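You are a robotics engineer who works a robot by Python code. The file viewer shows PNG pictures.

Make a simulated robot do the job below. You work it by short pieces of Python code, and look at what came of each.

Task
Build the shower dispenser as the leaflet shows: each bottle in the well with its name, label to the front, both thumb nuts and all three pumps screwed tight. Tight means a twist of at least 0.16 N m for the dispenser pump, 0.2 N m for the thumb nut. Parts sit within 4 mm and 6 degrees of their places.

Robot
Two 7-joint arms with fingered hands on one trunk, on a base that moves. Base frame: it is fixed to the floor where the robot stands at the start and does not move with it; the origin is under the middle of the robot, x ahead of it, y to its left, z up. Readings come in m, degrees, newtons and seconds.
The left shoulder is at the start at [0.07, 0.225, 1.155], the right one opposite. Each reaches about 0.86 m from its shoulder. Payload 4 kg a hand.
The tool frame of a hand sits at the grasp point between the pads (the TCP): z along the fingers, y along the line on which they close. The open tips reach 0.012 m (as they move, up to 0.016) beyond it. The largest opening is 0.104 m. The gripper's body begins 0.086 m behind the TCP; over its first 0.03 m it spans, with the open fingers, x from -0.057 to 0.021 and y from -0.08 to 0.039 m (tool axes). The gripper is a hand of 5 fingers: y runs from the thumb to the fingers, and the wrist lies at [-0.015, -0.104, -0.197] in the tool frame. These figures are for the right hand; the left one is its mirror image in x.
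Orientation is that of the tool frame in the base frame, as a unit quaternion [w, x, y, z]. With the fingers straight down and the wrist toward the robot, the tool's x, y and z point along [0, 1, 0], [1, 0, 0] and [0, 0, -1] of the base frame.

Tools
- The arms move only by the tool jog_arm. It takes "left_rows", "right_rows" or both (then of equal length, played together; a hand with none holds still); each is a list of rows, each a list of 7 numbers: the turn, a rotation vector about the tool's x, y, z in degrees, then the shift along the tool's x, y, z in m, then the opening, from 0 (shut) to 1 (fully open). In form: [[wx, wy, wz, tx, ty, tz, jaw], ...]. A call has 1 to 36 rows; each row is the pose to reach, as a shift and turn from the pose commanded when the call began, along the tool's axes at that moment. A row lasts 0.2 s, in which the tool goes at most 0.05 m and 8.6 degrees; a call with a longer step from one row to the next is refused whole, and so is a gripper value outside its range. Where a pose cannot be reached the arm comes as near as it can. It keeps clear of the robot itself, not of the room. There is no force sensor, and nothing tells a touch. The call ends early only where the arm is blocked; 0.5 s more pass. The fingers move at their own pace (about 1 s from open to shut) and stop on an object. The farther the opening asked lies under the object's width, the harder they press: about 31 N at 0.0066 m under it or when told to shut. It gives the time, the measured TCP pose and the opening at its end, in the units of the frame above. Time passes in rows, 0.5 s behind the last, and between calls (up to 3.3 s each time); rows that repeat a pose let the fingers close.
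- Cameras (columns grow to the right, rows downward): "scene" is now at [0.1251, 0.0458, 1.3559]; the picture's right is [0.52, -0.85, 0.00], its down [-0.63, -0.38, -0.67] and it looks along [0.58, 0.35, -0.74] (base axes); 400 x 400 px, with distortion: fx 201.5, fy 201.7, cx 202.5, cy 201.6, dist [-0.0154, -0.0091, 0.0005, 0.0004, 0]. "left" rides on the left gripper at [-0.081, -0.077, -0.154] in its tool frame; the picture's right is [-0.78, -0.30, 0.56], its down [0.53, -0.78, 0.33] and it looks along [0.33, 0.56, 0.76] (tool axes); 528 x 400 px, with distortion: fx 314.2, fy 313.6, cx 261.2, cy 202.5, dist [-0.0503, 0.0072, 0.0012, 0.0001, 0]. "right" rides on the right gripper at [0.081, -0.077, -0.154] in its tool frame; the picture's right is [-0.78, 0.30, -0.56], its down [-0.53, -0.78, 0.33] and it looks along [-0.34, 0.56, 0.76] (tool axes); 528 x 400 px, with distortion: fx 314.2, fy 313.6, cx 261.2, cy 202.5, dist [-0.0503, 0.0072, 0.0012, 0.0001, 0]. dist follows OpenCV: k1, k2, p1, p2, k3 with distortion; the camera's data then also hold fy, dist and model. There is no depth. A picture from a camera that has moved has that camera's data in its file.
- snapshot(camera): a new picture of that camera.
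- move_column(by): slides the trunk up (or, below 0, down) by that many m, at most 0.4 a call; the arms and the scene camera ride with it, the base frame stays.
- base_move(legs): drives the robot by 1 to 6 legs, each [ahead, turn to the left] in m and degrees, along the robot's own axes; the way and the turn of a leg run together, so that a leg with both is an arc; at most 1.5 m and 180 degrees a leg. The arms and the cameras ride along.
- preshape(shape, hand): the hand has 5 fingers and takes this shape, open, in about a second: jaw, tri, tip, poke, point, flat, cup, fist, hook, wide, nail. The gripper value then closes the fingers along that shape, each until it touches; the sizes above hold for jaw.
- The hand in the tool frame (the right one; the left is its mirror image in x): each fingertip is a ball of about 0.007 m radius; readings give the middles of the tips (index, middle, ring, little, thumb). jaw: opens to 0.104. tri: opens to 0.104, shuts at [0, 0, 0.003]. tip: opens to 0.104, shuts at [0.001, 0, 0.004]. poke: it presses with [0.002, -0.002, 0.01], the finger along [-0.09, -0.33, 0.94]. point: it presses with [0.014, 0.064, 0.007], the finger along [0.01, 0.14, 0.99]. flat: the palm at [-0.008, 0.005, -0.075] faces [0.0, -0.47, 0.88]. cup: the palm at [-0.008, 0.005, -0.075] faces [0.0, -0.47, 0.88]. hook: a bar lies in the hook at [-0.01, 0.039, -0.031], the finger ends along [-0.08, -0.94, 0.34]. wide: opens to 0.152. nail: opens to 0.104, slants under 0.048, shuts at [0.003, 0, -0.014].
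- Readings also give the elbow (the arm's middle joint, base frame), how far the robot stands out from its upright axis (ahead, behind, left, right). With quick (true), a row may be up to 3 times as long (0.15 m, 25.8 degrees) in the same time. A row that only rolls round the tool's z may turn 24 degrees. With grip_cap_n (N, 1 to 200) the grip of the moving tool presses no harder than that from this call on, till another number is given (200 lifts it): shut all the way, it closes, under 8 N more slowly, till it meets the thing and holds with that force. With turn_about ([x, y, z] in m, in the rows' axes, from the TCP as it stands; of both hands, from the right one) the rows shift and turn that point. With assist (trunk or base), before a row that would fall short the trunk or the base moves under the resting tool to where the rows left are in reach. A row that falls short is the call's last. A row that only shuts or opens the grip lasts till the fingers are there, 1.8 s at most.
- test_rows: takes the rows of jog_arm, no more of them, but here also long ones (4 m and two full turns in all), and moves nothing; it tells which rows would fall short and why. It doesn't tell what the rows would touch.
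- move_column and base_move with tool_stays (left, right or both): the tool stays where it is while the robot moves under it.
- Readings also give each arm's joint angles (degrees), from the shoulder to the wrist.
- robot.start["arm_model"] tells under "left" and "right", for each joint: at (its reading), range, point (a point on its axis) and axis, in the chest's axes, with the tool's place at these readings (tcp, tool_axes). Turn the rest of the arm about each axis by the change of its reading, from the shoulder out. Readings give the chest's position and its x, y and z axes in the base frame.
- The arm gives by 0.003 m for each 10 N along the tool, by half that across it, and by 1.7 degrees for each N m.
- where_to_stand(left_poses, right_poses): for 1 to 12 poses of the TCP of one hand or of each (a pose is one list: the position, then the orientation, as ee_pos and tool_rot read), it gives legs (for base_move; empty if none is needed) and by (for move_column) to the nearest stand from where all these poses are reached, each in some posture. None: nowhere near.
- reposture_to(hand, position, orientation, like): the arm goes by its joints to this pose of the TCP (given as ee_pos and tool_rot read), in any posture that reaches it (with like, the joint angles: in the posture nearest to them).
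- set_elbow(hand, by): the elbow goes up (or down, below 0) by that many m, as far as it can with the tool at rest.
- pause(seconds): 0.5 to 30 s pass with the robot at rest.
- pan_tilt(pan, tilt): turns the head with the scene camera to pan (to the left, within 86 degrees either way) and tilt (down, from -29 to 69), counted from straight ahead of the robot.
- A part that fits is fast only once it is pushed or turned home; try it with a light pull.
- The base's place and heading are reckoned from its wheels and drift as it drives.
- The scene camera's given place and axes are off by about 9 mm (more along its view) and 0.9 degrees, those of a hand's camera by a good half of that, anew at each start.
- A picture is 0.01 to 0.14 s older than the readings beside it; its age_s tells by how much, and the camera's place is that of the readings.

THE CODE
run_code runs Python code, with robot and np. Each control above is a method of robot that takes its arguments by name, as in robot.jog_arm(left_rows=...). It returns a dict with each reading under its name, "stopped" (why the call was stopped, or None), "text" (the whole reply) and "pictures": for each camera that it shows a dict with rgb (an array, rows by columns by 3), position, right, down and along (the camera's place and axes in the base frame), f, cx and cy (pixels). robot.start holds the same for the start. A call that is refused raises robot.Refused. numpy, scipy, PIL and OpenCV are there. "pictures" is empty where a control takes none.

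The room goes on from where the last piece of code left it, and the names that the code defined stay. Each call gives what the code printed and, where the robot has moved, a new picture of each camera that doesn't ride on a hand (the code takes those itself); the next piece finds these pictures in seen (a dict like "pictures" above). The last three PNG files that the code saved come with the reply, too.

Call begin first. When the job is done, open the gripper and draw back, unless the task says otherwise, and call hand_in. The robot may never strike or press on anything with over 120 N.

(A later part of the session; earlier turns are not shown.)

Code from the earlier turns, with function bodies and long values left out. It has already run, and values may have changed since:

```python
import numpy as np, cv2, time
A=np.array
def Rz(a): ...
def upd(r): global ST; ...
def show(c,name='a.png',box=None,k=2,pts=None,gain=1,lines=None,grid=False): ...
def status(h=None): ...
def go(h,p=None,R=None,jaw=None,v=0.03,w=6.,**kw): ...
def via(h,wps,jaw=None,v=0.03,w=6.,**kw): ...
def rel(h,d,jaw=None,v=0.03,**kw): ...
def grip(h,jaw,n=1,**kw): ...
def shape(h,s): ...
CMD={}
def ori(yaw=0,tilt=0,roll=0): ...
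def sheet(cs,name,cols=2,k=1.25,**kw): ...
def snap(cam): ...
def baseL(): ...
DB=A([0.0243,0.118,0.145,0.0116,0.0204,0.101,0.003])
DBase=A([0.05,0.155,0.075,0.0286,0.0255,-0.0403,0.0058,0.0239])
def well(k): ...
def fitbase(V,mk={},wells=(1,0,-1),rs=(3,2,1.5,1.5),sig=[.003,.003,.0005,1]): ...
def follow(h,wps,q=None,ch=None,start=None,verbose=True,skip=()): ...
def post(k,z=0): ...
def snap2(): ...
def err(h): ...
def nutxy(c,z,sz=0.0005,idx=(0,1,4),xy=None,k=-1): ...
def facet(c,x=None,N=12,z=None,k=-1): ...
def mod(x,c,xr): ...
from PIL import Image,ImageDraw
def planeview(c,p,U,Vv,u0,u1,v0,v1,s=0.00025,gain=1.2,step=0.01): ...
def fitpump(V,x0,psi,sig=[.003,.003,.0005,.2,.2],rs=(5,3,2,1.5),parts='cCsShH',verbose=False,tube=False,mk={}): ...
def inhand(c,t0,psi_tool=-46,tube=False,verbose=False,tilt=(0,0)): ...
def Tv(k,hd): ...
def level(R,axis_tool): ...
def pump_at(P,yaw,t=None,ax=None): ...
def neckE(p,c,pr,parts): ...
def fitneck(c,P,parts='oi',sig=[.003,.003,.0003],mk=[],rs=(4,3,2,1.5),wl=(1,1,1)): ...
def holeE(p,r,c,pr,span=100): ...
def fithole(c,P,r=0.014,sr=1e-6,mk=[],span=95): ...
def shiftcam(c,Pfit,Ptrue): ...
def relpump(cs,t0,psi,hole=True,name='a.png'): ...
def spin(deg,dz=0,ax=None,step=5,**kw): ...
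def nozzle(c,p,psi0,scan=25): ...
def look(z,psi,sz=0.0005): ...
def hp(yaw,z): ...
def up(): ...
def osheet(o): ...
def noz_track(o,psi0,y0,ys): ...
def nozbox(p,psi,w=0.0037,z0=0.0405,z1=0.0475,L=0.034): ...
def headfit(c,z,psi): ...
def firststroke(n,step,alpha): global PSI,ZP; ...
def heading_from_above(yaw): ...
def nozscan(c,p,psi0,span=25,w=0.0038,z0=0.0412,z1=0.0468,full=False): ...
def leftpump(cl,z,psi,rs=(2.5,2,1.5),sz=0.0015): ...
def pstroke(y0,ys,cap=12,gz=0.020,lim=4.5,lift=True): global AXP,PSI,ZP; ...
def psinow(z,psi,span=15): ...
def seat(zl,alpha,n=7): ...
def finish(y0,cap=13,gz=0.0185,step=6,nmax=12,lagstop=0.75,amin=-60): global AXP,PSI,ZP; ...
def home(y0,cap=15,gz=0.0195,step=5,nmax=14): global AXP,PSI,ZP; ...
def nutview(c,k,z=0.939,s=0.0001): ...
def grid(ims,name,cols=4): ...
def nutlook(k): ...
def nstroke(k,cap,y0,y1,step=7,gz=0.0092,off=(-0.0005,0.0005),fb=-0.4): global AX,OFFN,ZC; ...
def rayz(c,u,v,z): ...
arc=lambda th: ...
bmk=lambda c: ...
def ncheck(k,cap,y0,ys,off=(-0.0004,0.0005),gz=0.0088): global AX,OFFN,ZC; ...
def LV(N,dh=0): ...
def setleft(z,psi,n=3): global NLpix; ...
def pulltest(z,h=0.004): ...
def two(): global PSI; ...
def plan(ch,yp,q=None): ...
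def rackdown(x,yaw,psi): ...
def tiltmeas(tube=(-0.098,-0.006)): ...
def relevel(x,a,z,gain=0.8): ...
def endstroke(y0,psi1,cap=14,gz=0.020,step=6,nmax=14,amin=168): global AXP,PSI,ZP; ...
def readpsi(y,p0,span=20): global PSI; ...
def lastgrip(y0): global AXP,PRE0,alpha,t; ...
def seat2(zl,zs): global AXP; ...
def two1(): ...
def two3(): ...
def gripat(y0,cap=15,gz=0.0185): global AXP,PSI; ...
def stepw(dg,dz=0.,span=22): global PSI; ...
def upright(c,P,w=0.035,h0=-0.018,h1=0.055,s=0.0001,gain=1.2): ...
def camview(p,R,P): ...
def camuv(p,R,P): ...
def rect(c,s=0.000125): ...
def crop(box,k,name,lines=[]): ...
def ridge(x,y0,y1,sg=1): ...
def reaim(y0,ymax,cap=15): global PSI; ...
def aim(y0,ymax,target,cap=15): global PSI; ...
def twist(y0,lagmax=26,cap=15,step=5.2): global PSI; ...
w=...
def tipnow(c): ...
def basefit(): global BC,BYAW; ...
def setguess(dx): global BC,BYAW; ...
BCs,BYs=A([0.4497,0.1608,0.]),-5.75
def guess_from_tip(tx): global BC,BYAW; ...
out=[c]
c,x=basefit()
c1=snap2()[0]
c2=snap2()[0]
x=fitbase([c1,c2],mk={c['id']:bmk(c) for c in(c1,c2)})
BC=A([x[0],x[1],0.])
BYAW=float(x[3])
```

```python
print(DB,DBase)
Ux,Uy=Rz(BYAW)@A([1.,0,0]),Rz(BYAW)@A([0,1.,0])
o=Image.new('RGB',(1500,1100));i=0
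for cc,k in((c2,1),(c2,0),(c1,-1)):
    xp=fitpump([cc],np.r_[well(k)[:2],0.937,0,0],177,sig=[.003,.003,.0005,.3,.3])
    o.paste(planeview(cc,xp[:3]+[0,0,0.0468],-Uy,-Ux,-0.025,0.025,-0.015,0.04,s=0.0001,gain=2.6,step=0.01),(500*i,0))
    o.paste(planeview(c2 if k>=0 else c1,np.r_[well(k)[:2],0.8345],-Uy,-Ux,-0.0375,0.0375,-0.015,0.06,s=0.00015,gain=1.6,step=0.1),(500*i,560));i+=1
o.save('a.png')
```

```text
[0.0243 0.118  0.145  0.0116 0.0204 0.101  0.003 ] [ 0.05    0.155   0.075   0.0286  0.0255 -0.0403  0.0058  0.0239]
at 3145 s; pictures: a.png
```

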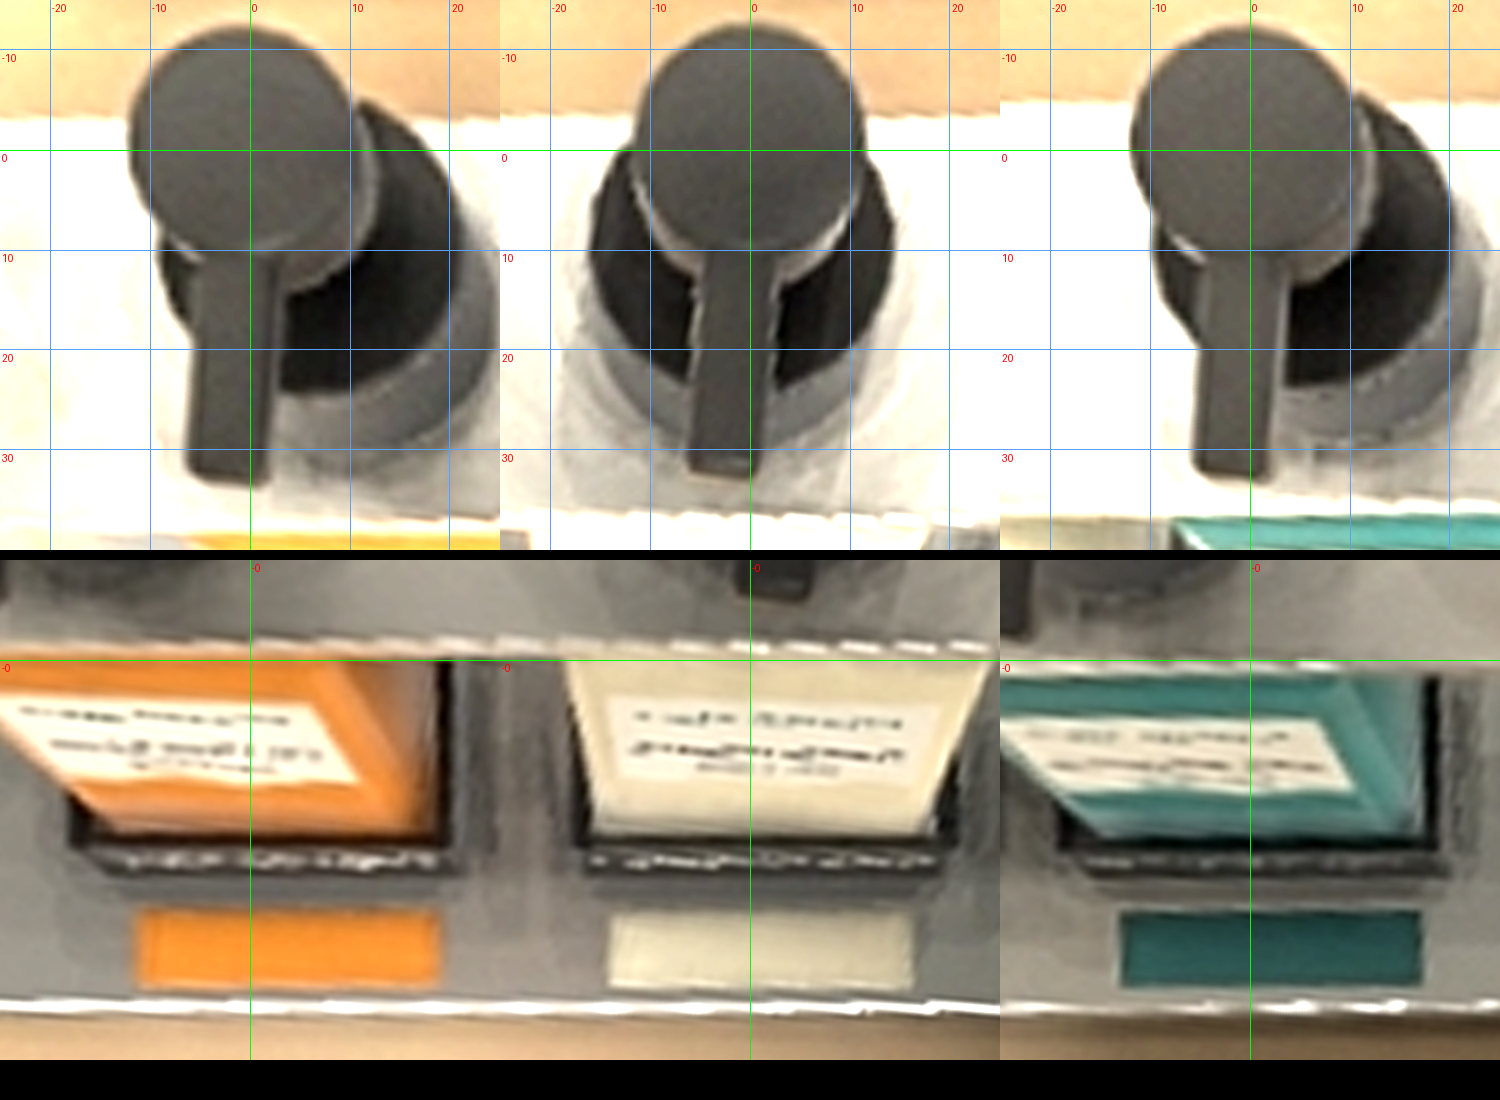

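```python
wr=[(A([0.49,0.0,1.08]),ori(10)),(A([0.47,-0.20,1.09]),ori(-30))];r=follow('right',wr)
via('right',wr,v=0.035);shape('right','jaw');grip('right',1.0)
p,R=CMD['left'];r=follow('left',[(A([0.33,0.50,1.10]),R)])
go('left',A([0.33,0.50,1.10]),R,v=0.03);shape('left','jaw');grip('left',1.0)
robot.pause(seconds=3);status()
cs_=snap('scene');show(cs_,'a.png',k=4,gain=1.1,box=(70,120,340,320));
```

```text
[ 101   23 -107  119 -125   74  -84] err 0.0 m 25 el [ 0.4  -0.33  1.36] [('upper-door', 0.148), ('palm-disp', 0.152), ('fore-door', 0.16)]
   [ 105   48 -111  133 -123   92  -64] err 0.0 m 11 el [ 0.32 -0.46  1.36] [('upper-door', 0.117), ('fore-door', 0.129), ('palm-disp', 0.165)]
   [ 57 108 -69 100 -44  75  89] err 0.0 m 39 el [0.02 0.55 1.36] [('palm-disp', 0.17), ('wrist-disp', 0.235), ('cam-disp', 0.3)]
left p [0.3303 0.5003 1.1008] z [ 0.002 -0.005 -1.   ] y [ 0.276 -0.961  0.006] w 0.1016 q [64.1, 107.2, -74.0, 99.5, -46.2, 76.9, 90.7] elb [0.016 0.549 1.348]
right p [ 0.4666 -0.1998  1.0876] z [-0.    -0.002 -1.   ] y [ 0.866 -0.5    0.001] w 0.1036 q [111.2, 46.3, -119.0, 133.4, -121.8, 87.7, -60.1] elb [ 0.317 -0.45   1.39 ]
t 3152.9 chest [0.0171 0.0017 1.3093]
at 3156 s; pictures: scene, a.png
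```

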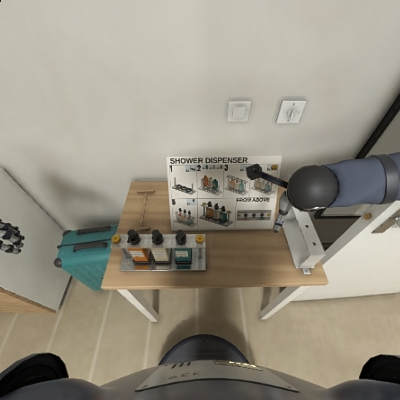

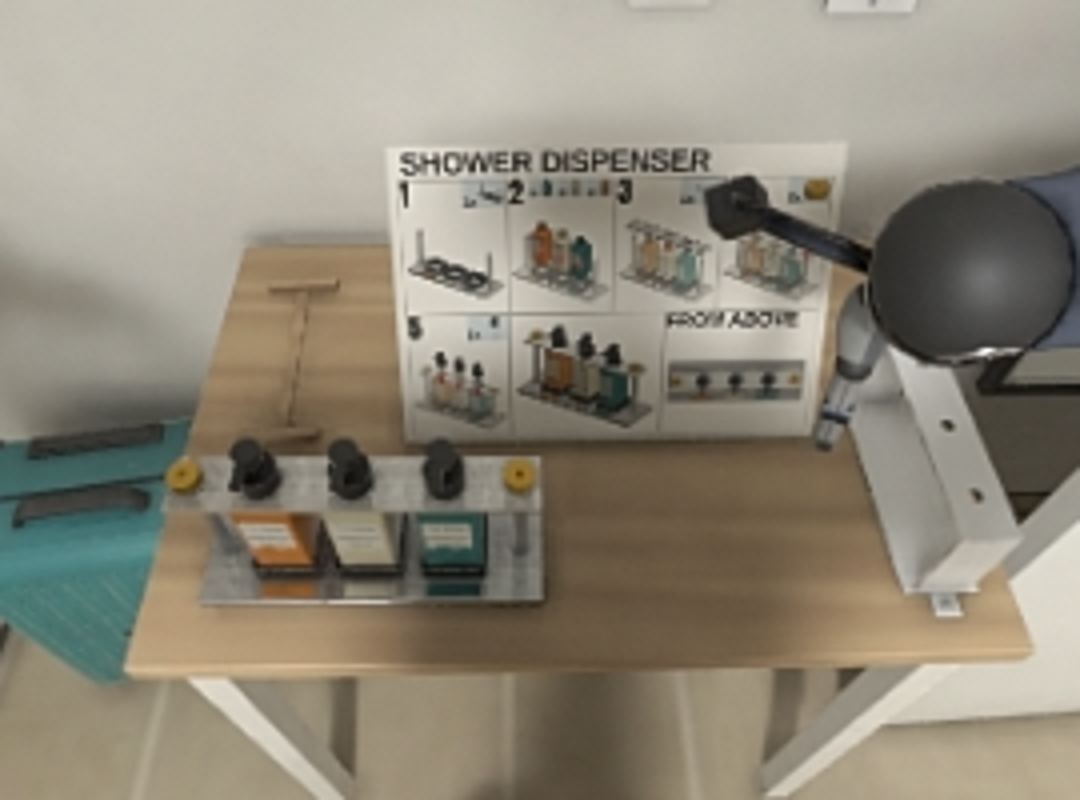

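Request:
hand_in()

```text
Handed in.
```

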